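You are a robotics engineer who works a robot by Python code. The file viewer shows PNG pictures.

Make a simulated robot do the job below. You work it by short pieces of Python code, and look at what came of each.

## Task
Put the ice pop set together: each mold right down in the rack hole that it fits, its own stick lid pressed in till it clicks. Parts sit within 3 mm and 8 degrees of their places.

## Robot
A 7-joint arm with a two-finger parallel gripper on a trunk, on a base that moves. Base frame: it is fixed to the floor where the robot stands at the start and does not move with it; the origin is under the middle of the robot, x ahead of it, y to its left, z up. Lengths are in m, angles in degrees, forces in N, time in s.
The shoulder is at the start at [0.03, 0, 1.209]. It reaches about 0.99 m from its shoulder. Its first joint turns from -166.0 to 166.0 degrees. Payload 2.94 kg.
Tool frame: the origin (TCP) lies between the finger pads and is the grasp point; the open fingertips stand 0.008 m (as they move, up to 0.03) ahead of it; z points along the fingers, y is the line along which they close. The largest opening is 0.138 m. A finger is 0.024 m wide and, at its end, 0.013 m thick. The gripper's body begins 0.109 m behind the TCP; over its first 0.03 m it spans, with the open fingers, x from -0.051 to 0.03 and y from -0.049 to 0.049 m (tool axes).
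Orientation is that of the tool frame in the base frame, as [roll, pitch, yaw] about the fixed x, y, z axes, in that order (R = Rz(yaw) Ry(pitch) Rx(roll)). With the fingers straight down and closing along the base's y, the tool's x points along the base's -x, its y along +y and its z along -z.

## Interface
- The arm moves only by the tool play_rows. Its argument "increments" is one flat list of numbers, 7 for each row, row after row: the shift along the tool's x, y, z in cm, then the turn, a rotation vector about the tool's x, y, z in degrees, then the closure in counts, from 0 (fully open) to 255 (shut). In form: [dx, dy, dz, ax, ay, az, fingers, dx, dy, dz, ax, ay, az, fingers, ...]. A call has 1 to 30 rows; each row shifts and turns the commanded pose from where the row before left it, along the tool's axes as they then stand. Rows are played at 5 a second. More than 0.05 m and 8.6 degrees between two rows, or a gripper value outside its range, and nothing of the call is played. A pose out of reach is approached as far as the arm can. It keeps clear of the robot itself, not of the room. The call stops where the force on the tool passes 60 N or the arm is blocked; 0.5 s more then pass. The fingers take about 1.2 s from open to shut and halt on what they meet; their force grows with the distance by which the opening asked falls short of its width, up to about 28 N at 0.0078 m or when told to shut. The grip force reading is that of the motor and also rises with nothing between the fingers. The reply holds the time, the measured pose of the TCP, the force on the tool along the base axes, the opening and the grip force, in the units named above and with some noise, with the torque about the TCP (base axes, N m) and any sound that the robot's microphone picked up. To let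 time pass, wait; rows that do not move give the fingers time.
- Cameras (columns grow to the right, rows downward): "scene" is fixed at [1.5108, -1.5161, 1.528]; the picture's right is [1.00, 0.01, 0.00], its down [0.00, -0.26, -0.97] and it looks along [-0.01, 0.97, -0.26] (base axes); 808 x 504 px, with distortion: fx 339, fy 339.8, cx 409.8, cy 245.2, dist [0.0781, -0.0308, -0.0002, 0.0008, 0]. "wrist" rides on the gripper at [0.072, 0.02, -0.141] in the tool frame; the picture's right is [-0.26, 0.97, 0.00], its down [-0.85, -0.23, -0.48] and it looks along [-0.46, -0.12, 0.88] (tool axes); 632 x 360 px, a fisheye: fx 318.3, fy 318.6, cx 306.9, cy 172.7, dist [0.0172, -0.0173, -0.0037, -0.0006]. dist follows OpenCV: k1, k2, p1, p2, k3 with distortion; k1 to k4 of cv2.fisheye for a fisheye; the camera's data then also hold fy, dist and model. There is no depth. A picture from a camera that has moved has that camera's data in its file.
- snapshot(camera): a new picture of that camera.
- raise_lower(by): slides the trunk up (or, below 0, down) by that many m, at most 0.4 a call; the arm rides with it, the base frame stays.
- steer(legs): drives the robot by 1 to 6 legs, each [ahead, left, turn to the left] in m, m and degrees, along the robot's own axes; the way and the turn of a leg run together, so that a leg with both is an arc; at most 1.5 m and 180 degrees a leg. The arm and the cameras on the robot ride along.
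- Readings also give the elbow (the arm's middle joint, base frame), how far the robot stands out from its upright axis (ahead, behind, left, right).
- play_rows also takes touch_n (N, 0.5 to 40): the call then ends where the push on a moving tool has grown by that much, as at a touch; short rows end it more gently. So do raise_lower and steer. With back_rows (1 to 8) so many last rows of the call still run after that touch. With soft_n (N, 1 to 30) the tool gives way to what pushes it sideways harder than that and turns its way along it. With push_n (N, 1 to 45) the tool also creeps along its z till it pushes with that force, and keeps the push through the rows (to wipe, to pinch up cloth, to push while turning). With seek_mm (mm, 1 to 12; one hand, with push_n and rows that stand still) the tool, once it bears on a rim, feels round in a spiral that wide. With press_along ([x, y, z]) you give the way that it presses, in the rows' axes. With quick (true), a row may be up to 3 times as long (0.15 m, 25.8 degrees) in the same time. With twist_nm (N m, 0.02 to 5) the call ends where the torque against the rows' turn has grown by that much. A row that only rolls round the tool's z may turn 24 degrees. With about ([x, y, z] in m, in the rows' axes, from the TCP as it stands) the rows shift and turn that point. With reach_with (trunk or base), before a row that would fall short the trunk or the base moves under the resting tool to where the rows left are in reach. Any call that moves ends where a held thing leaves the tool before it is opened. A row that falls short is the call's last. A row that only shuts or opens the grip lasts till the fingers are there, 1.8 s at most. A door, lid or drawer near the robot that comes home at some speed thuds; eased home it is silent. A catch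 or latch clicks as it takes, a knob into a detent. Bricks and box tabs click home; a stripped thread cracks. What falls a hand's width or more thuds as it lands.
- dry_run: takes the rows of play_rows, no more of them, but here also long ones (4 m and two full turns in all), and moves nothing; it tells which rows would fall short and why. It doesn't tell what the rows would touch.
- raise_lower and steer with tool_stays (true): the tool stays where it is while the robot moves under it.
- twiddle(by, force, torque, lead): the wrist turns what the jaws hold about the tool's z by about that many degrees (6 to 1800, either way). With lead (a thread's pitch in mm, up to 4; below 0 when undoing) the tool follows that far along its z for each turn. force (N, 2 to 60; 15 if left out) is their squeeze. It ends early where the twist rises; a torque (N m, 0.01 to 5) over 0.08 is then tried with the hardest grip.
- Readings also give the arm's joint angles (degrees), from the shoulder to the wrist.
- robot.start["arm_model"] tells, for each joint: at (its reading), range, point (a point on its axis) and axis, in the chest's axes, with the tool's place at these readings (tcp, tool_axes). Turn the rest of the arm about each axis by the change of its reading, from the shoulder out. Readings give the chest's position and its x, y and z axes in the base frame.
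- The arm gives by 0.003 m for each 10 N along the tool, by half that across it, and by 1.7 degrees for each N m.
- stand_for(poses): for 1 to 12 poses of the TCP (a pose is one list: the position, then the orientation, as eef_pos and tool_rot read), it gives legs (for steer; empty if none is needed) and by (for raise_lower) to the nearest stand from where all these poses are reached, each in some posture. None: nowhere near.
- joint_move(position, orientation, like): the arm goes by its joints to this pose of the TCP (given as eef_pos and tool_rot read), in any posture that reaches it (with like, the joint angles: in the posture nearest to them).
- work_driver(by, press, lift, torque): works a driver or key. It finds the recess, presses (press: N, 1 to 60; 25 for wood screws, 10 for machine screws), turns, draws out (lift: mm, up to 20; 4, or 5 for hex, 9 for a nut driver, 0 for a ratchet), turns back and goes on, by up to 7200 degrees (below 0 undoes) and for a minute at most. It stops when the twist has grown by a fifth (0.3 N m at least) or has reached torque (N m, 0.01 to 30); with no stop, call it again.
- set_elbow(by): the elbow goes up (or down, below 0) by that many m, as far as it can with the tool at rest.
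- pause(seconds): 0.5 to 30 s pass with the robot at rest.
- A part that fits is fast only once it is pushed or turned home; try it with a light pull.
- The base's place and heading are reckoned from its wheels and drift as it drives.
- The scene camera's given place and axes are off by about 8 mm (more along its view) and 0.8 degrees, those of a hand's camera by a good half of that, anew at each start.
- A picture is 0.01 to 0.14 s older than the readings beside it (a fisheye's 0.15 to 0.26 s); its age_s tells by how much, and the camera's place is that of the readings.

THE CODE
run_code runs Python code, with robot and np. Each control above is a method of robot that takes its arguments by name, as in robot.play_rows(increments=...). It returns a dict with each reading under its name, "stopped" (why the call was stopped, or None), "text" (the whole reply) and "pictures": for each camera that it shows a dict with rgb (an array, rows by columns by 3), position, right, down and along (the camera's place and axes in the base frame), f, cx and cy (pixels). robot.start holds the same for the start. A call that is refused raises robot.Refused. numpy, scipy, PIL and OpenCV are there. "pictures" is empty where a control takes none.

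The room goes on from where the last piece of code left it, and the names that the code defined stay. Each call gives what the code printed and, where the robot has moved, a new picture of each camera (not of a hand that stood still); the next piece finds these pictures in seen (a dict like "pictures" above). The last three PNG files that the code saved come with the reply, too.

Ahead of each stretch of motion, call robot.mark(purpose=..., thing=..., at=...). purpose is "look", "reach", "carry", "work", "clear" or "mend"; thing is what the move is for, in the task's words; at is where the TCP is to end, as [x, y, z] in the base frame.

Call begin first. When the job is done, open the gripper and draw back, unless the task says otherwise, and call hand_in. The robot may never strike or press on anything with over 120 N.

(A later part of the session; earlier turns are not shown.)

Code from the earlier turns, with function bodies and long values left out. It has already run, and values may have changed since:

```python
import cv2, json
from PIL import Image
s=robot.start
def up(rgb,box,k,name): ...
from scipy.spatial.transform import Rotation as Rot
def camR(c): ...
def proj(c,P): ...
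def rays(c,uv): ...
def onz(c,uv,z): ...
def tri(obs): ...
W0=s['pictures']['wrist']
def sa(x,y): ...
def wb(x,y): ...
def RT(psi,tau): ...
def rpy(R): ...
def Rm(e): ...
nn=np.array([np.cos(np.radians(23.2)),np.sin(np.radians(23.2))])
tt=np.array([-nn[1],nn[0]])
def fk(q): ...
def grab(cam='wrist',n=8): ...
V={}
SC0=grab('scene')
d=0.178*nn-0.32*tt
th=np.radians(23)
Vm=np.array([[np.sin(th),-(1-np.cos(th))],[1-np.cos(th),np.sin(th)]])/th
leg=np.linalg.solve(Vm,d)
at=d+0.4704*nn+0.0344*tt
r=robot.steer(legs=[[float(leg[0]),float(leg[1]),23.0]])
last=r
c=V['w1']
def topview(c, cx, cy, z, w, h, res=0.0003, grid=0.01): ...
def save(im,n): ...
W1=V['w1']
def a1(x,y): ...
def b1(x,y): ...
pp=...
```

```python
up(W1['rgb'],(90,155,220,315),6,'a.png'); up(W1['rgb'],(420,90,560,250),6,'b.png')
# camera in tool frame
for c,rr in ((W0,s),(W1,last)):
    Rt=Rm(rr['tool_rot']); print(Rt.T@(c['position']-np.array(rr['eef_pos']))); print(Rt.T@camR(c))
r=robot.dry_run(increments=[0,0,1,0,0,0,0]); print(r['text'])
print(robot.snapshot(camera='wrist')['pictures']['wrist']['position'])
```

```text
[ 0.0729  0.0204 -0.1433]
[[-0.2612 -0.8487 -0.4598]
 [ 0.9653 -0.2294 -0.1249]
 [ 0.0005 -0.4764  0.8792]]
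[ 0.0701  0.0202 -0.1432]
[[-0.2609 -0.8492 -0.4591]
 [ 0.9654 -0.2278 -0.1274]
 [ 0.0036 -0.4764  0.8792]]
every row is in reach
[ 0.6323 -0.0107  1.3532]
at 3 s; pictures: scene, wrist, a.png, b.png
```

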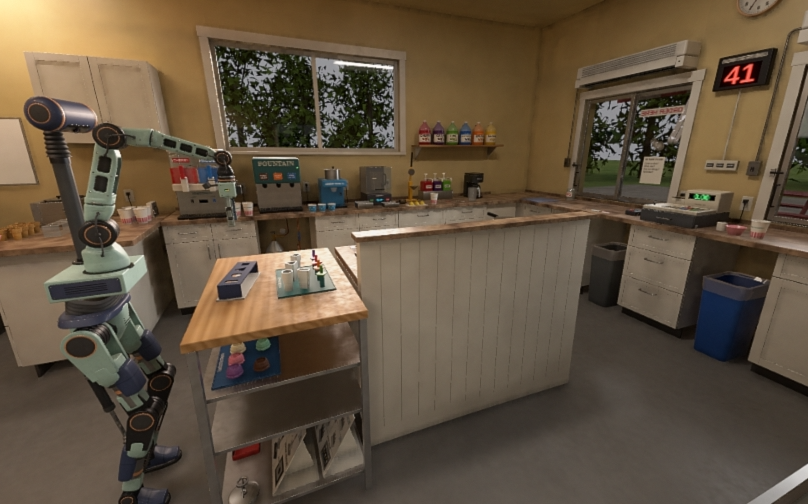

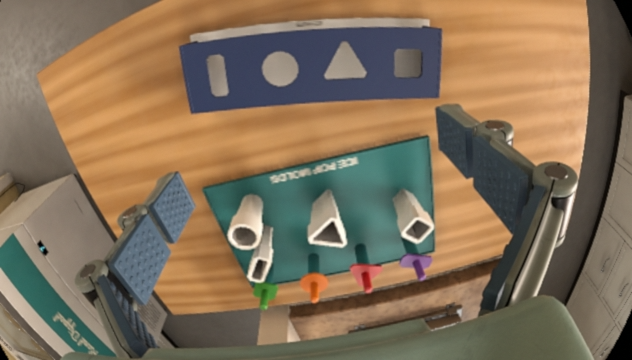

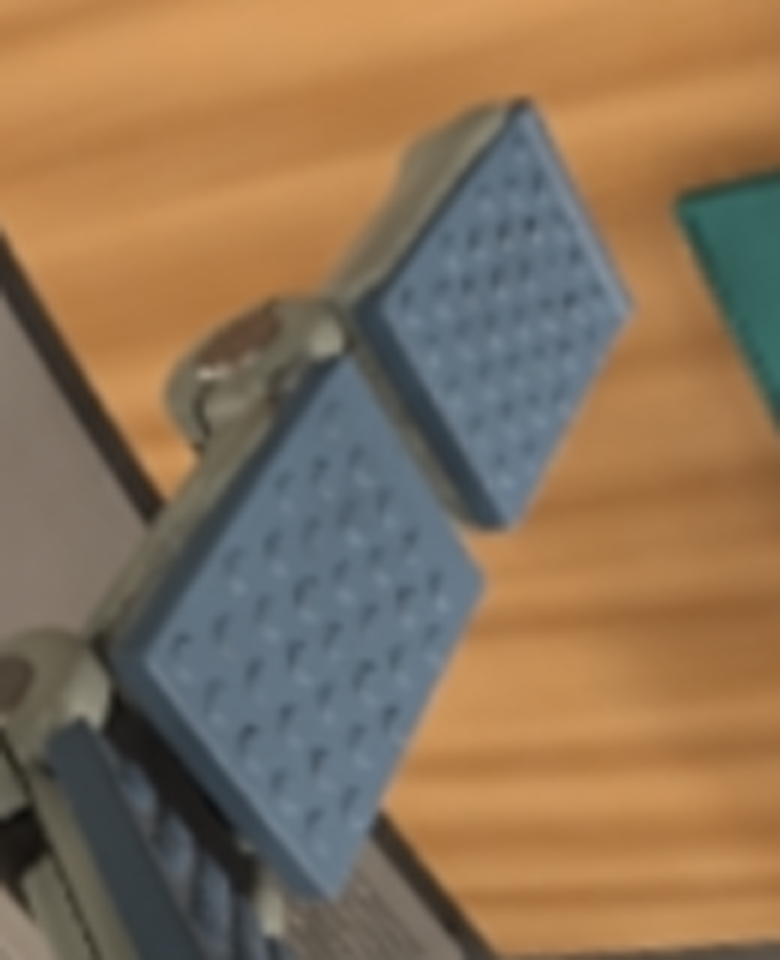

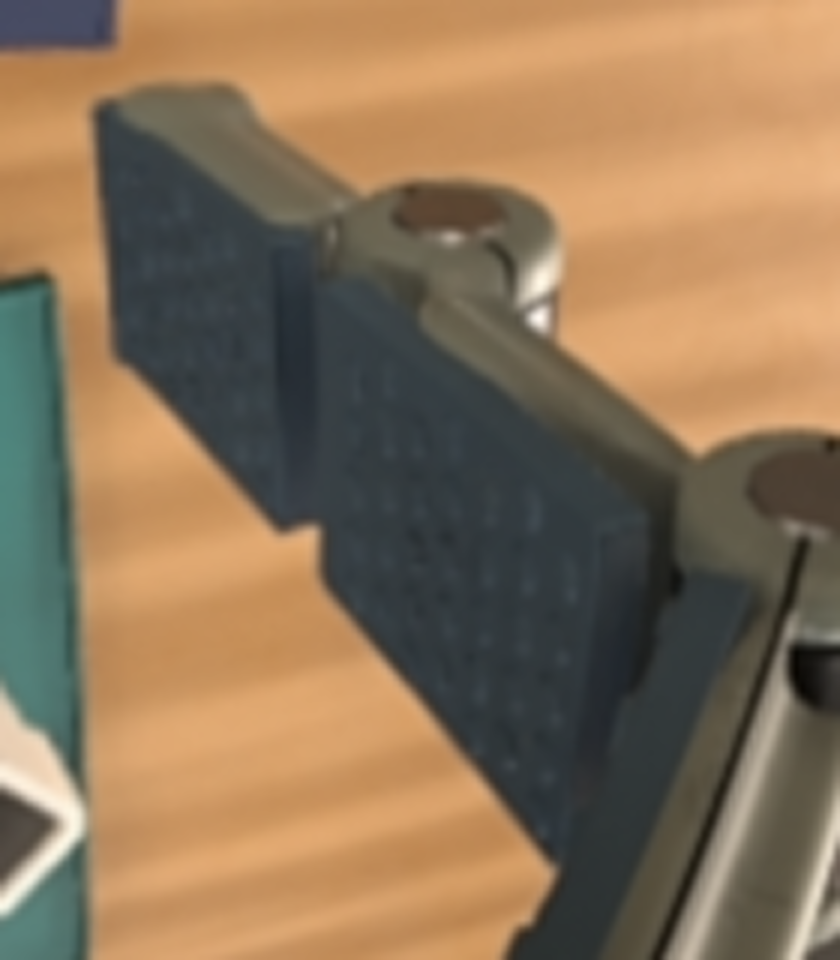

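```python
CT=dict(W0); CT['position']=np.array([0.072,0.02,-0.141]); M=Rm(s['tool_rot']).T@camR(W0)
al=np.array([-0.4598,-0.1249,0.8792]); ri=np.array([-0.2612,0.9653,0.0]); ri-=al*(ri@al); ri/=np.linalg.norm(ri)
CT['right'],CT['down'],CT['along']=ri,np.cross(al,ri),al
def ony(c,uv,y):
    r=rays(c,uv); p=np.array(c['position']); t=(y-p[1])/r[:,1]; return p+r*t[:,None]
def px(box,k): return lambda x,y:(box[0]+(x+.5)/k-.5,box[1]+(y+.5)/k-.5)
fa=px((90,155),6); fb=px((420,90),6)
padL=[fa(528,97),fa(636,310),fa(512,527),fa(378,303)]; padR=[fb(94,106),fb(114,354),fb(282,533),fb(273,240)]
print(ony(CT,padL+[fa(345,358),fa(487,578),fa(337,902),fa(143,660)],-0.0691)); print(ony(CT,padR+[fb(322,290),fb(320,575),fb(560,872),fb(595,535)],0.0691))
```

```text
[[ 0.0153 -0.0691  0.0052]
 [-0.0091 -0.0691  0.0055]
 [-0.0073 -0.0691 -0.029 ]
 [ 0.0158 -0.0691 -0.0292]
 [ 0.0155 -0.0691 -0.0361]
 [-0.0073 -0.0691 -0.0354]
 [-0.0072 -0.0691 -0.0693]
 [ 0.0161 -0.0691 -0.0695]]
[[ 0.0167  0.0691  0.0001]
 [-0.0064  0.0691  0.0011]
 [-0.0044  0.0691 -0.0337]
 [ 0.0181  0.0691 -0.0336]
 [ 0.0176  0.0691 -0.0408]
 [-0.004   0.0691 -0.0401]
 [-0.003   0.0691 -0.0735]
 [ 0.0183  0.0691 -0.0726]]
at 3 s; pictures: none, as the robot has not moved
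```

```python
from scipy.spatial.transform import Slerp
class St: pass
st=St(); st.p=np.array([0.7047,-0.0005,1.2102]); st.R=RT(23.68,0)@Rot.from_rotvec([-0.0015,0,0]).as_matrix(); st.g=0
LOG=[]
def rows_from(poses):
    p,R=st.p.copy(),st.R.copy(); out=[]
    for (p2,R2,g) in poses:
        d=R.T@(p2-p)*100; w=Rot.from_matrix(R.T@R2).as_rotvec(degrees=True)
        out+= [float(x) for x in d]+[float(x) for x in w]+[float(g)]; p,R=p2,R2
    return out
def path(pts,R1=None,g=None,v=0.035,acc=0.012,rr=(0,1),gr=(0,0.7),blend=0.04,wmax=6.5):
    # polyline from the commanded pose with rounded corners and eased ends
    P=[st.p.copy()]+[np.array(p,float) for p in pts]; Q=[P[0]]
    for i in range(1,len(P)-1):
        a=P[i-1]-P[i]; b=P[i+1]-P[i]; la,lb=np.linalg.norm(a),np.linalg.norm(b)
        bl=blend[i-1] if hasattr(blend,'__len__') else blend
        ba,bb=(bl if hasattr(bl,'__len__') else (bl,bl))
        A=P[i]+a/la*min(ba,la*(1 if i==1 else .5)); B=P[i]+b/lb*min(bb,lb*(1 if i==len(P)-2 else .5))
        for t in np.linspace(0,1,20): Q.append((1-t)**2*A+2*t*(1-t)*P[i]+t*t*B)
    Q.append(P[-1]); Q=np.array(Q); sl=np.r_[0,np.cumsum(np.linalg.norm(np.diff(Q,axis=0),axis=1))]; L=max(sl[-1],1e-6)
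    R1=st.R if R1 is None else R1; g=st.g if g is None else g
    sp=Slerp([0,1],Rot.from_matrix([st.R,R1]))
    vv=min(v,np.sqrt(L*acc)); T=L/vv+vv/acc; n=max(1,int(np.ceil(T)))
    while True:
        t=np.arange(1,n+1)/n*T; ta=vv/acc
        u=np.where(t<ta,.5*acc*t*t,np.where(t>T-ta,L-.5*acc*(T-t)**2,vv*(t-ta/2)))/L
        f=np.clip((u-rr[0])/(rr[1]-rr[0]),0,1); f=0.5*f+0.5*(3*f*f-2*f**3)
        ang=np.degrees(Rot.from_matrix(st.R.T@R1).magnitude())
        if np.max(np.diff(np.r_[0,f]))*ang<=wmax: break
        n+=1
    fg=np.clip((u-gr[0])/(gr[1]-gr[0]),0,1)
    return [(np.array([np.interp(u[i]*L,sl,Q[:,k]) for k in range(3)]),sp(min(f[i],1)).as_matrix(),round(st.g+(g-st.g)*fg[i])) for i in range(n)]
def show(r):
    print(' | '.join(l for l in r['text'].split('\n') if not l.startswith(('elbow','trunk','robot x','stands','chest axes'))))
def play(poses,**kw):
    global last
    rows=rows_from(poses)
    r=robot.play_rows(increments=rows,**kw); last=r
    st.p,st.R,st.g=poses[-1][0].copy(),poses[-1][1].copy(),poses[-1][2]
    e=np.array(r['eef_pos'])-st.p; w=Rot.from_matrix(Rm(r['tool_rot'])@st.R.T).as_rotvec(degrees=True)
    show(r); print('  rows',len(poses),'stopped',r['stopped'],'meas-cmd mm',np.round(e*1000,1),'deg',np.round(w,2))
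    if 'wrist' in r['pictures']:
        c=r['pictures']['wrist']; print('  cam in tool',np.round(1000*Rm(r['tool_rot']).T@(c['position']-np.array(r['eef_pos'])),1),np.round(Rot.from_matrix(Rm(r['tool_rot']).T@camR(c)@camR(CT).T).as_rotvec(degrees=True),2))
    LOG.append((st.p.copy(),st.R.copy(),{k:v for k,v in r.items() if k!='pictures'}))
    return r
def dry(poses):
    r=robot.dry_run(increments=rows_from(poses)); print('dry:',len(poses),r['text']); return 'every row is in reach' in r['text']
def view(name,n=8):
    c=grab(n=n); c['tp']=np.array(last['eef_pos']); c['tR']=Rm(last['tool_rot']); c['cp']=st.p.copy(); c['cR']=st.R.copy(); c['gap']=last['finger_gap']; V[name]=c
    print('  view',name,'cam in tool',np.round(1000*c['tR'].T@(c['position']-c['tp']),1),np.round(Rot.from_matrix(c['tR'].T@camR(c)@camR(CT).T).as_rotvec(degrees=True),2))
    return c
def mark(purpose,thing,at): robot.mark(purpose=purpose,thing=thing,at=[round(float(x),4) for x in at])
for nme,rr_ in(('w0',s),('w1',last)):
    V[nme]['tp']=np.array(rr_['eef_pos']); V[nme]['tR']=Rm(rr_['tool_rot']); V[nme]['gap']=0.1382
R1=RT(16,15); tgt=np.array([0.928,-0.056,1.012])-R1[:,2]*0.10
ps=path([tgt+[-0.03,0,0.05],tgt],R1,g=115)
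if dry(ps):
    mark('reach','round mold',[0.922,-0.058,1.02])
    play(ps); c=view('w2'); up(c['rgb'],(0,0,632,360),2,'a.png')
```

```text
dry: 10 every row is in reach
clock: 5.5 | eef_pos: [0.9045, -0.0624, 1.1092] | tool_rot: [179.9, 14.9, -163.9] | contact_force: [-0.4, 0.6, -0.2] | wrist_torque: [-0.01, 0.06, -0.03] | finger_gap: 0.0759 | finger_force: 0.0 | joint angles: [2.2, 30.6, -11.0, 87.3, 8.8, 47.9, -8.5] | joints allow a turn about the tool's z of: [210.0, -210.0] | chest position: [0.2887, -0.2214, 1.2092]
  rows 10 stopped None meas-cmd mm [1.4 0.7 0.6] deg [0.07 0.12 0.13]
  view w2 cam in tool [  71.1   19.2 -142.9] [-0.07 -0.03  0.01]
at 6 s; pictures: scene, wrist, a.png
```

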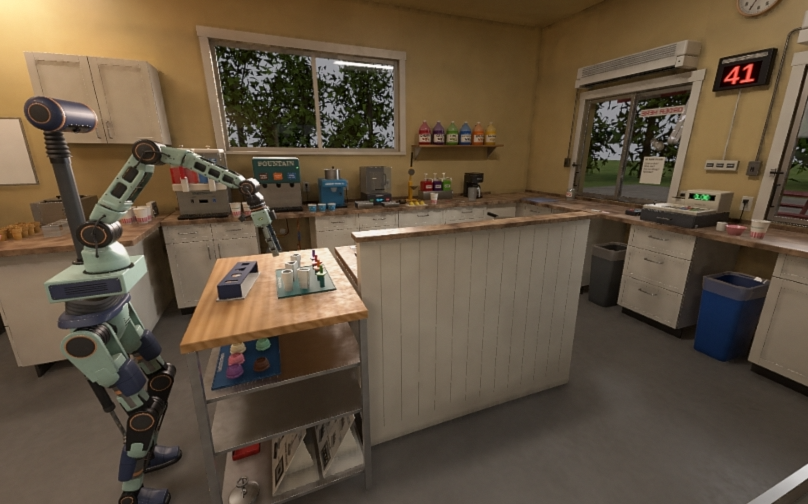

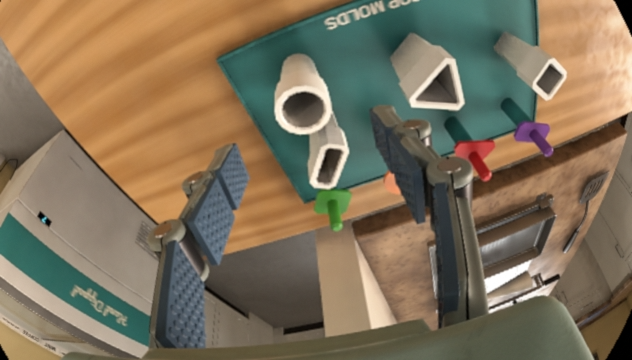

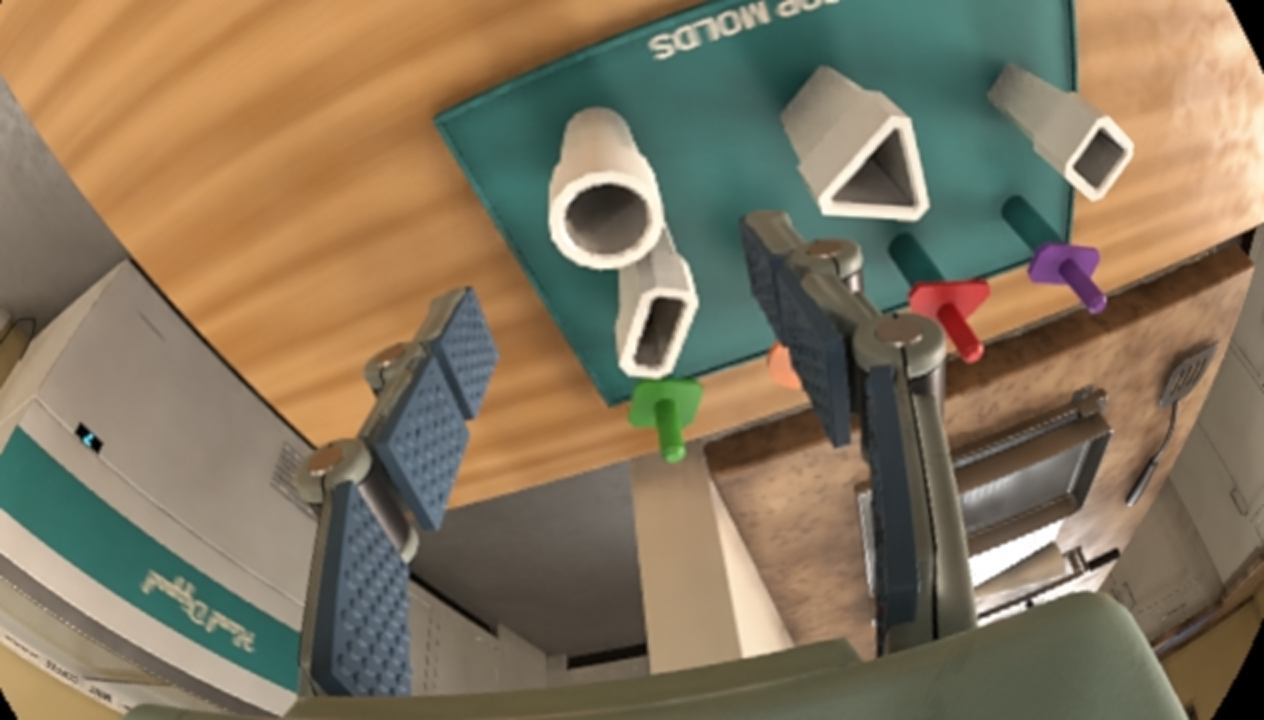

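```python
c=V['w2']
up(c['rgb'],(140,130,270,280),6,'a.png'); up(c['rgb'],(355,90,495,240),6,'b.png'); up(c['rgb'],(255,25,485,235),5,'c.png')
```

```text
at 6 s; pictures: a.png, b.png, c.png
```

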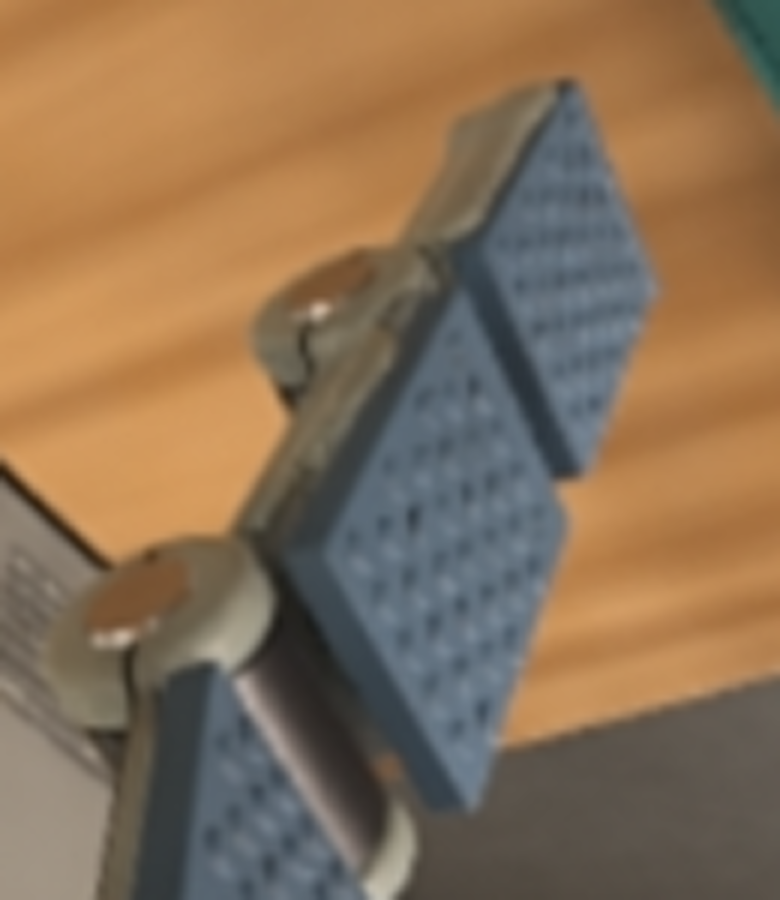

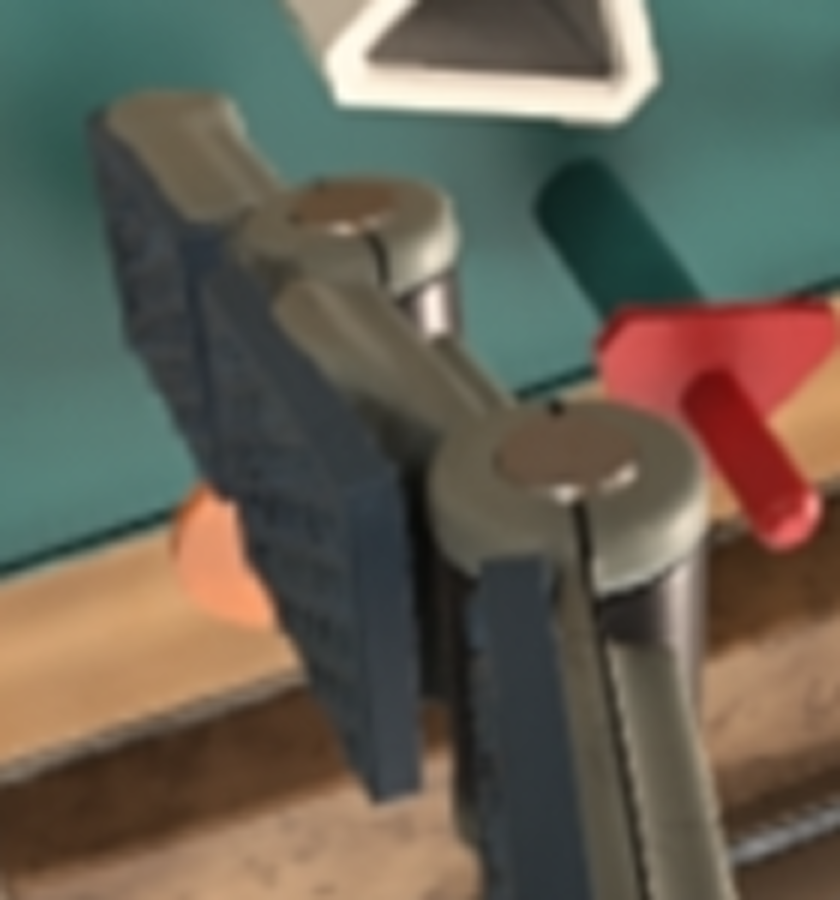

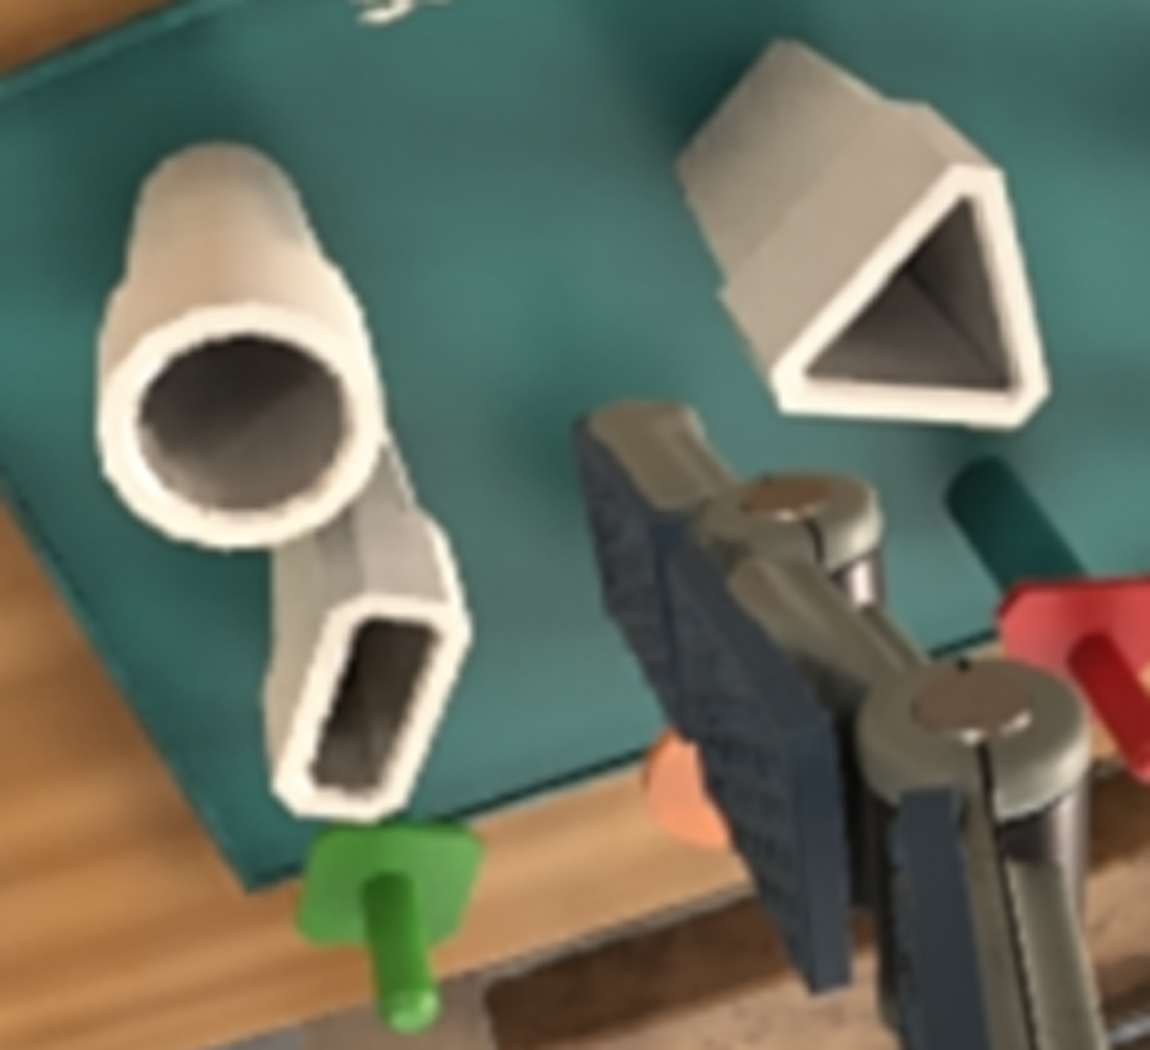

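```python
from scipy.ndimage import map_coordinates, gaussian_filter1d
PAR={}; PRI={}
def par(n,v,sd): PAR[n]=np.atleast_1d(np.array(v,float)); PRI[n]=(PAR[n].copy(),np.broadcast_to(np.array(sd,float),PAR[n].shape).copy())
def rv(w): return Rot.from_rotvec(np.radians(w)).as_matrix()
def Rz(a): a=np.radians(a); return np.array([[np.cos(a),-np.sin(a),0],[np.sin(a),np.cos(a),0],[0,0,1]])
RC0=camR(CT)
# all parameters in mm and degrees
par('he',[0]*6,[5,5,5,.5,.5,.5])
def mk(p,R):
    c={k:CT[k] for k in('f','fy','cx','cy','dist','model')}; c['position']=p; c['right'],c['down'],c['along']=R.T; return c
def toolcam(P=None):
    P=P or PAR; return mk(CT['position']+P['he'][:3]/1000,rv(P['he'][3:])@RC0)
SRC=['eef']
def basepose(n):
    v=V[n]
    if SRC[0]=='eef': return v['tp'],v['tR']
    R=camR(v)@RC0.T; return v['position']-R@np.array([0.0715,0.020,-0.143]),R
def toolpose(n,P=None):
    P=P or PAR; p,R=basepose(n); d=P['v_'+n]; return p+d[:3]/1000,rv(d[3:])@R
def cam(n,P=None):
    P=P or PAR; p,R=toolpose(n,P); c=mk(p+R@(CT['position']+P['he'][:3]/1000),R@rv(P['he'][3:])@RC0); c['rgb']=V[n]['rgb']; return c
def addview(n,sp=0.7,sr=0.1): par('v_'+n,[0]*6,[sp]*3+[sr]*3)
par('v_w0',[0]*6,[8,8,.8,.1,.1,.8]); addview('w1'); addview('w2')
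HL={'tri':15.0,'sq':9.5,'flat':(3.5,17.0)}
def outline(kind,sz,n=7,hl=None):
    if kind=='round':
        a=np.linspace(0,2*np.pi,4*n,endpoint=False); N=np.c_[np.cos(a),np.sin(a),0*a]; return N*sz[0],N
    hl=hl or HL[kind]; Ps=[];Ns=[]
    for i,a in enumerate((0,120,240) if kind=='tri' else (0,90,180,270)):
        d=sz[i%2] if kind=='flat' else sz[0]; h=hl[i%2] if kind=='flat' else hl
        m=max(2,int(round(n*(h/12)**.6)))
        for u in np.linspace(-h,h,m): Ps.append(Rz(a)@[d,u,0]); Ns.append(Rz(a)[:,0])
    return np.array(Ps),np.array(Ns)
_oc={}
def outl(kind,sz,hl=None):
    k=(kind,hl)
    if k not in _oc:
        P0,N=outline(kind,[0,0],hl=hl); _oc[k]=(P0,N,outline(kind,[1,0],hl=hl)[0]-P0,outline(kind,[0,1],hl=hl)[0]-P0)
    P0,N,A,B=_oc[k]; return P0+A*sz[0]+B*sz[-1],N
KINDS=['flat','round','tri','sq']
par('rack',[690,4,990,12.6],[30,30,30,5]); par('racksz',[42.5,153.5,74.5,3],[5,10,5,1.0])
par('zm',1012,30)
for k,xy,sz,hs in(('round',(928,-56,0),[17.5],[21]),('tri',(908,61,0),[12],[15.5]),('sq',(881,186,-22),[14],[17]),('flat',(992,-32,-9),[22,7],[25.5,10.7])):
    par('m_'+k,xy,[30,30,20]); par('in_'+k,sz,5); par('h_'+k,hs,5); par('ho_'+k,[0,0],0.5)
par('wall',5,3); par('b_in',0,.3); par('b_rack',0,.3); par('b_tray',0,.5)
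par('tray',[952,68,925,23.2,119,183],[30,30,30,5,20,20])
Z=np.array([0,0,1.])
def place(o,c,R,sgn=1,th=0): P,N=o; return (P@R.T+c)/1000,sgn*N@R.T,R[:,2],th/1000
def holepos(k,P=None,rk='rack'):
    P=P or PAR; return P[rk][:3]+Rz(P[rk][3])@np.r_[P['ho_'+k]+[0,(KINDS.index(k)-1.5)*P['racksz'][2]],0]
FE={}
for k in KINDS:
    FE['in_'+k]=(lambda P,n,k=k: place(outl(k,P['in_'+k]),np.r_[P['m_'+k][:2],P['zm']],Rz(P['m_'+k][2]),-1),'b_in','white')
    FE['out_'+k]=(lambda P,n,k=k: place(outl(k,P['in_'+k]+P['wall']),np.r_[P['m_'+k][:2],P['zm']],Rz(P['m_'+k][2]),1),'b_in','whitefar')
    FE['h_'+k]=(lambda P,n,k=k: place(outl(k,P['h_'+k]),holepos(k,P,RK.get(n,'rack')),Rz(P[RK.get(n,'rack')][3]),-1,P['racksz'][3]),'b_rack','blue')
RK={}
FE['rack']=(lambda P,n: place(outl('flat',P['racksz'][:2],(36,140)),P[RK.get(n,'rack')][:3],Rz(P[RK.get(n,'rack')][3]),1,P['racksz'][3]),'b_rack','blue')
FE['tray']=(lambda P,n: place(outl('flat',P['tray'][4:],(172,110)),P['tray'][:3],Rz(P['tray'][3]),1,P['trayth'][0]),'b_tray','teal')
par('trayth',4,2)
def fpts(f,n,P,c):
    X,N,up_,th=FE[f][0](P,n); vis=((c['position']-X)*N).sum(1)>0
    return X-np.outer(vis*th,up_),N,up_,vis
def okcol(kind,ci,co,vis):
    li,lo=ci.mean(),co.mean(); r,g,b=ci; R_,G_,B_=co
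    if kind=='white': return li>175 and li-lo>35
    if kind=='whitefar': return (not vis) and li>175 and li-lo>70
    if kind=='blue': return b>r+8 and b>g+8 and R_>B_+5 and lo-li>25
    if kind=='teal': return g>r+8 and R_>G_+25 and G_>B_+15 and lo-li>30
    return COL[kind](ci,co,vis)
COL={}
OBS={}
def measure(f,n,rng=3.0,keep=None):
    c=cam(n); X,N,u_,vis=fpts(f,n,PAR,c); uv=proj(c,X); T=proj(c,X+1e-4*np.cross(u_,N))-uv; T/=np.linalg.norm(T,axis=1)[:,None]
    nv=np.c_[-T[:,1],T[:,0]]; nv*=np.sign(((proj(c,X+1e-4*N)-uv)*nv).sum(1))[:,None]
    v=V[n]
    if 'spl' not in v:
        from scipy.ndimage import spline_filter
        v['spl']=[spline_filter(v['img'][:,:,j].astype(float),3) for j in range(3)]
    ss=np.arange(-rng-2,rng+2.01,.1); idx=[];M=[]
    q=uv[:,None,:]+ss[None,:,None]*nv[:,None,:]
    PR=np.stack([map_coordinates(v['spl'][j],[q[...,1],q[...,0]],order=3,prefilter=False,mode='nearest') for j in range(3)],-1)
    lum=FE[f][2] in('white','whitefar','blue','teal')
    for i in range(len(X)):
        if not(4<uv[i,0]<627 and 4<uv[i,1]<355): continue
        if keep is not None and not keep(uv[i],X[i]): continue
        if 'mask' in v and not f.startswith('pad') and v['mask'][int(uv[i,1]+.5),int(uv[i,0]+.5)]: continue
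        pr=PR[i]; gr=gaussian_filter1d(pr,4,axis=0,order=1)
        g=np.abs(gr@[.3,.59,.11]) if lum else np.linalg.norm(gr,axis=1)
        best=None
        for j in range(20,len(ss)-20):
            if g[j]>=g[j-1] and g[j]>g[j+1] and okcol(FE[f][2],pr[j-14],pr[j+16],vis[i]) and (best is None or g[j]>g[best]): best=j
        if best is None: continue
        j=best; o=.5*(g[j-1]-g[j+1])/(g[j-1]-2*g[j]+g[j+1]); idx.append(i); M.append(uv[i]+(ss[j]+.1*o)*nv[i])
    if idx: OBS[(f,n)]=(np.array(idx),np.array(M),nv[idx])
    else: OBS.pop((f,n),None)
    return len(idx)
EXTRA={}
def resid(P,keys,extra,detail=False):
    cs={}; out={}
    for (f,n) in keys:
        if n not in cs: cs[n]=cam(n,P)
        idx,M,nv=OBS[(f,n)]; X=fpts(f,n,P,cs[n])[0][idx]
        out[(f,n)]=(((M-proj(cs[n],X))*nv).sum(1)-P[FE[f][1]][0])/0.3
    for e in extra: out[e]=EXTRA[e](P)
    return out if detail else np.concatenate(list(out.values()))
class Track(dict):
    def __getitem__(s,k): s.used.add(k); return dict.__getitem__(s,k)
COV={}
def solve(free=None,keys=None,extra=None,it=8):
    free=list(PAR) if free is None else free; keys=list(OBS) if keys is None else [k for k in keys if k in OBS]; extra=list(EXTRA) if extra is None else extra
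    off={};m=0
    for k in free: off[k]=m; m+=len(PAR[k])
    blocks=[(lambda P,k=k: resid(P,[k],[])) for k in keys]+[EXTRA[e] for e in extra]
    for _ in range(it):
        H=np.zeros((m,m)); b=np.zeros(m)
        for k in free:
            sl=slice(off[k],off[k]+len(PAR[k])); w=1/PRI[k][1]**2; H[sl,sl]+=np.diag(w); b[sl]+=w*(PAR[k]-PRI[k][0])
        for fn in blocks:
            T=Track(PAR); T.used=set(); r0=fn(T); cols=[];J=[]
            for k in T.used:
                if k in off:
                    for j in range(len(PAR[k])):
                        Q=dict(PAR); Q[k]=PAR[k].copy(); Q[k][j]+=1e-4; J.append(np.clip((fn(Q)-r0)/1e-4,-3e3,3e3)); cols.append(off[k]+j)
            if not cols: continue
            J=np.array(J).T; w=1/(1+(r0/2)**2); H[np.ix_(cols,cols)]+=J.T@(J*w[:,None]); b[cols]+=J.T@(w*r0)
        d=-np.linalg.solve(H,b)
        for k in free: PAR[k]=PAR[k]+d[off[k]:off[k]+len(PAR[k])]
        if np.abs(d).max()<5e-3: break
    sd=np.sqrt(np.diag(np.linalg.inv(H)))
    for k in free: COV[k]=sd[off[k]:off[k]+len(PAR[k])]
def rep(names=None):
    for k in (names or PAR): print(k,np.round(PAR[k],2),'+-',np.round(COV.get(k,0),2))
def rms(views=None):
    o=resid(PAR,[k for k in OBS if views is None or k[1] in views],list(EXTRA) if views is None else [],True); print({(k if isinstance(k,str) else k[0]+'@'+k[1]):(len(v),round(float(np.sqrt(np.mean(v**2))*.3),2)) for k,v in o.items()})
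def overlay(n,box,k,name,feats=None):
    c=cam(n); x0,y0,x1,y1=box; im=cv2.resize(np.ascontiguousarray(V[n]['rgb'][y0:y1,x0:x1]),None,fx=k,fy=k,interpolation=cv2.INTER_CUBIC)
    T=lambda p:(int(round((p[0]-x0+.5)*k-.5)),int(round((p[1]-y0+.5)*k-.5)))
    for f in (feats or [a for a,b in OBS if b==n]):
        for p in proj(c,fpts(f,n,PAR,c)[0]): cv2.circle(im,T(p),2,(255,0,0),-1)
        if (f,n) in OBS:
            for p in OBS[(f,n)][1]: cv2.circle(im,T(p),1,(0,255,255),-1)
    save(im,name)
# pads: corners tip+x, tip-x, heel-x, heel+x, then second pad
fa2=px((140,130),6); fb2=px((355,90),6)
PADS={'w1':(138.2,padL+[fa(487,578),fa(337,902),fa(143,660)],padR+[fb(320,575),fb(560,872),fb(595,535)]),
      'w2':(75.9,[fa2(578,80),fa2(660,290),fa2(588,476),fa2(478,243),fa2(570,515),fa2(475,812),fa2(323,553)],[fb2(86,120),fb2(124,345),fb2(212,495),fb2(182,240),fb2(245,553),fb2(374,802),fb2(347,495)])}
par('pad',[11.7,35,41,75],[.5,2,2,3]); par('tip_w1',8,.7); par('tip_w2',24,6); par('pg_w1',[0,0],[.4,.5]); par('pg_w2',[0,0],[.4,.5])
def padres(P,n):
    g,L,R_=PADS[n]; w,a,b,d=P['pad']; z=P['tip_'+n][0]; c=toolcam(P); out=[]
    for sg,uv in((-1,L),(1,R_)):
        X=np.array([[x,sg*(g/2+P['pg_'+n][0]+np.radians(P['pg_'+n][1])*(dz-17)),z-dz] for x,dz in((w,0),(-w,0),(-w,a),(w,a),(-w,b),(-w,d),(w,d))])/1000
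        out.append((proj(c,X)-np.array(uv)).ravel()/0.5)
    return np.concatenate(out)
for n in PADS: EXTRA['pad_'+n]=lambda P,n=n: padres(P,n)
# coarse start by centres
c2=px((255,25),5)
CO=[('round','w1',b1(206,368)),('tri','w1',b1(718,360)),('sq','w1',b1(1246,332)),('flat','w1',b1(297,568)),('round','w2',c2(243,423)),('tri','w2',c2(929,321)),('flat','w2',c2(373,706)),('sq','w2',(549.3,78)),('tri','w0',wb(722,835)),('sq','w0',wb(988,737))]
EXTRA['coarse']=lambda P: np.concatenate([(proj(cam(n,P),np.r_[P['m_'+k][:2],P['zm']]/1000)[0]-uv)/.7 for k,n,uv in CO])
solve(it=25); rep(['he','pad','tip_w1','tip_w2','pg_w1','pg_w2','zm','m_round','m_tri','m_sq','m_flat','v_w0','v_w1','v_w2']); rms()
for k,(a,b) in pp.items(): print(k,*tri([(cam('w0'),wb(*a)),(cam('w1'),b)]))
```

```text
he [-5.14 -1.62  4.52 -0.09  0.31 -0.15] +- [0.51 0.35 1.06 0.1  0.18 0.08]
pad [11.43 32.79 39.21 72.74] +- [0.08 0.36 0.41 0.54]
tip_w1 [7.75] +- [0.69]
tip_w2 [26.55] +- [0.72]
pg_w1 [0.1  0.77] +- [0.34 0.24]
pg_w2 [0.47 1.42] +- [0.21 0.17]
zm [989.67] +- [2.85]
m_round [943.88 -56.14   0.  ] +- [ 2.11  0.86 20.  ]
m_tri [920.59  65.69   0.  ] +- [ 1.93  1.48 20.  ]
m_sq [894.84 196.   -22.  ] +- [ 1.82  2.47 20.  ]
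m_flat [1008.93  -29.25   -9.  ] +- [ 2.77  1.   20.  ]
v_w0 [-5.44  5.29 -0.13  0.    0.02  0.49] +- [3.55 4.71 0.79 0.1  0.1  0.58]
v_w1 [ 0.41  0.09  0.36 -0.01 -0.07  0.03] +- [0.66 0.64 0.66 0.1  0.09 0.09]
v_w2 [-0.4  -0.14 -0.25  0.01  0.03 -0.02] +- [0.67 0.64 0.66 0.1  0.1  0.1 ]
{'pad_w1': (28, 0.3), 'pad_w2': (28, 0.45), 'coarse': (20, 0.13)}
rack n- [ 0.6885 -0.1608  0.9617] [array([-0.7,  0.1]), array([0.9, 0.2])]
rack f- [ 0.7773 -0.1428  0.9587] [array([-0.3,  0. ]), array([0.4, 0.1])]
rack n+ [0.6159 0.1536 0.9645] [array([-0.1, -0. ]), array([0.1, 0. ])]
rack f+ [0.7031 0.1736 0.9634] [array([0.2, 0.1]), array([-0.2, -0.1])]
base n- [ 0.6796 -0.1709  0.8986] [array([-0.4,  0.1]), array([0.5, 0.1])]
base n+ [0.6041 0.1596 0.9019] [array([-0.4, -0.1]), array([0.4, 0.2])]
hole round [ 0.704  -0.0322  0.961 ] [array([-0.1, -0. ]), array([0.1, 0.1])]
tri top [0.9197 0.0653 0.9907] [array([0.1, 0. ]), array([-0.1, -0.1])]
sq top [0.8965 0.1968 0.9886] [array([-0., -0.]), array([0., 0.])]
purple top [0.9799 0.2315 1.0044] [array([0.4, 0.2]), array([-0.4, -0.4])]
tray n- [ 0.9307 -0.1442  0.8959] [array([-0.4,  0. ]), array([0.5, 0.2])]
tray n+ [0.7767 0.2048 0.9018] [array([0.5, 0.1]), array([-0.5, -0.3])]
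tray f+ [1.0073 0.3034 0.9006] [array([0.5, 0.2]), array([-0.5, -0.4])]
at 6 s; pictures: none, as the robot has not moved
```

```python
PAR['rack']=np.array([696,6,963,12.8]); PAR['racksz']=np.array([45,162,80,3.]); PRI['racksz']=(PAR['racksz'].copy(),PRI['racksz'][1])
PAR['tray']=np.array([969,79.5,899,23.5,125,191])
for k in KINDS: PAR['in_'+k]*=1.06; PAR['h_'+k]*=1.07
for rng in (3,2,1.3):
    for n in('w0','w1','w2'):
        for f in FE:
            if n=='w0' and f in('in_flat','out_flat','in_round','out_round'): continue
            measure(f,n,rng)
    solve()
rep(); rms()
overlay('w1',(170,5,460,320),4,'a.png'); overlay('w2',(200,0,580,240),4,'b.png')
```

```text
he [-4.98 -1.11  4.5   0.07  0.24 -0.05] +- [0.4  0.25 1.   0.07 0.1  0.07]
v_w0 [-5.7   5.31  0.03 -0.14 -0.06  0.69] +- [1.68 1.   0.6  0.07 0.08 0.09]
v_w1 [ 0.73  0.55  0.26 -0.03 -0.03  0.1 ] +- [0.63 0.57 0.5  0.06 0.07 0.07]
v_w2 [-0.74 -0.6  -0.24  0.03  0.07 -0.05] +- [0.63 0.57 0.59 0.07 0.08 0.08]
rack [696.11   5.29 964.22  12.8 ] +- [0.76 0.63 2.11 0.14]
racksz [ 45.24 161.81  78.57   4.4 ] +- [0.31 0.83 0.45 0.45]
zm [988.54] +- [1.86]
m_round [945.33 -57.01   5.13] +- [1.37 0.62 7.32]
in_round [17.98] +- [0.53]
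h_round [21.82] +- [0.25]
ho_round [0.12 0.06] +- [0.13 0.17]
m_tri [921.63  65.72  -1.27] +- [1.28 0.78 0.27]
in_tri [13.85] +- [0.11]
h_tri [17.12] +- [0.24]
ho_tri [0.05 0.15] +- [0.14 0.17]
m_sq [896.61 196.79 -22.49] +- [1.23 1.26 0.48]
in_sq [14.79] +- [0.12]
h_sq [18.01] +- [0.26]
ho_sq [-0.01  0.04] +- [0.23 0.35]
m_flat [1011.17  -30.62  -11.54] +- [1.7  0.66 0.3 ]
in_flat [23.66  8.19] +- [0.2 0.1]
h_flat [26.74 11.66] +- [0.3  0.23]
ho_flat [0.02 0.07] +- [0.24 0.35]
wall [6.22] +- [0.17]
b_in [0.33] +- [0.06]
b_rack [-0.16] +- [0.18]
b_tray [0.03] +- [0.21]
tray [969.63  78.6  900.77  23.22 125.67 191.33] +- [1.67 0.92 2.32 0.1  0.81 1.04]
trayth [5.83] +- [0.88]
pad [11.45 32.71 39.13 72.63] +- [0.08 0.32 0.37 0.46]
tip_w1 [7.61] +- [0.68]
tip_w2 [26.4] +- [0.71]
pg_w1 [0.15 0.88] +- [0.34 0.19]
pg_w2 [0.52 1.46] +- [0.21 0.15]
{'h_flat@w0': (13, 0.39), 'h_round@w0': (21, 0.17), 'in_tri@w0': (24, 0.18), 'out_tri@w0': (8, 0.35), 'h_tri@w0': (16, 0.2), 'in_sq@w0': (24, 0.16), 'out_sq@w0': (12, 0.21), 'h_sq@w0': (18, 0.17), 'rack@w0': (39, 0.1), 'tray@w0': (76, 0.15), 'in_flat@w1': (24, 0.23), 'out_flat@w1': (12, 0.22), 'h_flat@w1': (24, 0.15), 'in_round@w1': (28, 0.44), 'out_round@w1': (15, 0.49), 'h_round@w1': (28, 0.15), 'in_tri@w1': (24, 0.22), 'out_tri@w1': (8, 0.22), 'h_tri@w1': (24, 0.12), 'in_sq@w1': (24, 0.16), 'out_sq@w1': (12, 0.28), 'h_sq@w1': (14, 0.19), 'rack@w1': (39, 0.15), 'tray@w1': (76, 0.13), 'in_flat@w2': (24, 0.52), 'out_flat@w2': (12, 0.14), 'in_round@w2': (28, 0.49), 'out_round@w2': (8, 0.63), 'in_tri@w2': (24, 0.46), 'out_tri@w2': (16, 0.1), 'in_sq@w2': (24, 0.37), 'out_sq@w2': (15, 0.36), 'tray@w2': (14, 0.15), 'pad_w1': (28, 0.29), 'pad_w2': (28, 0.46), 'coarse': (20, 0.22)}
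at 6 s; pictures: a.png, b.png
```

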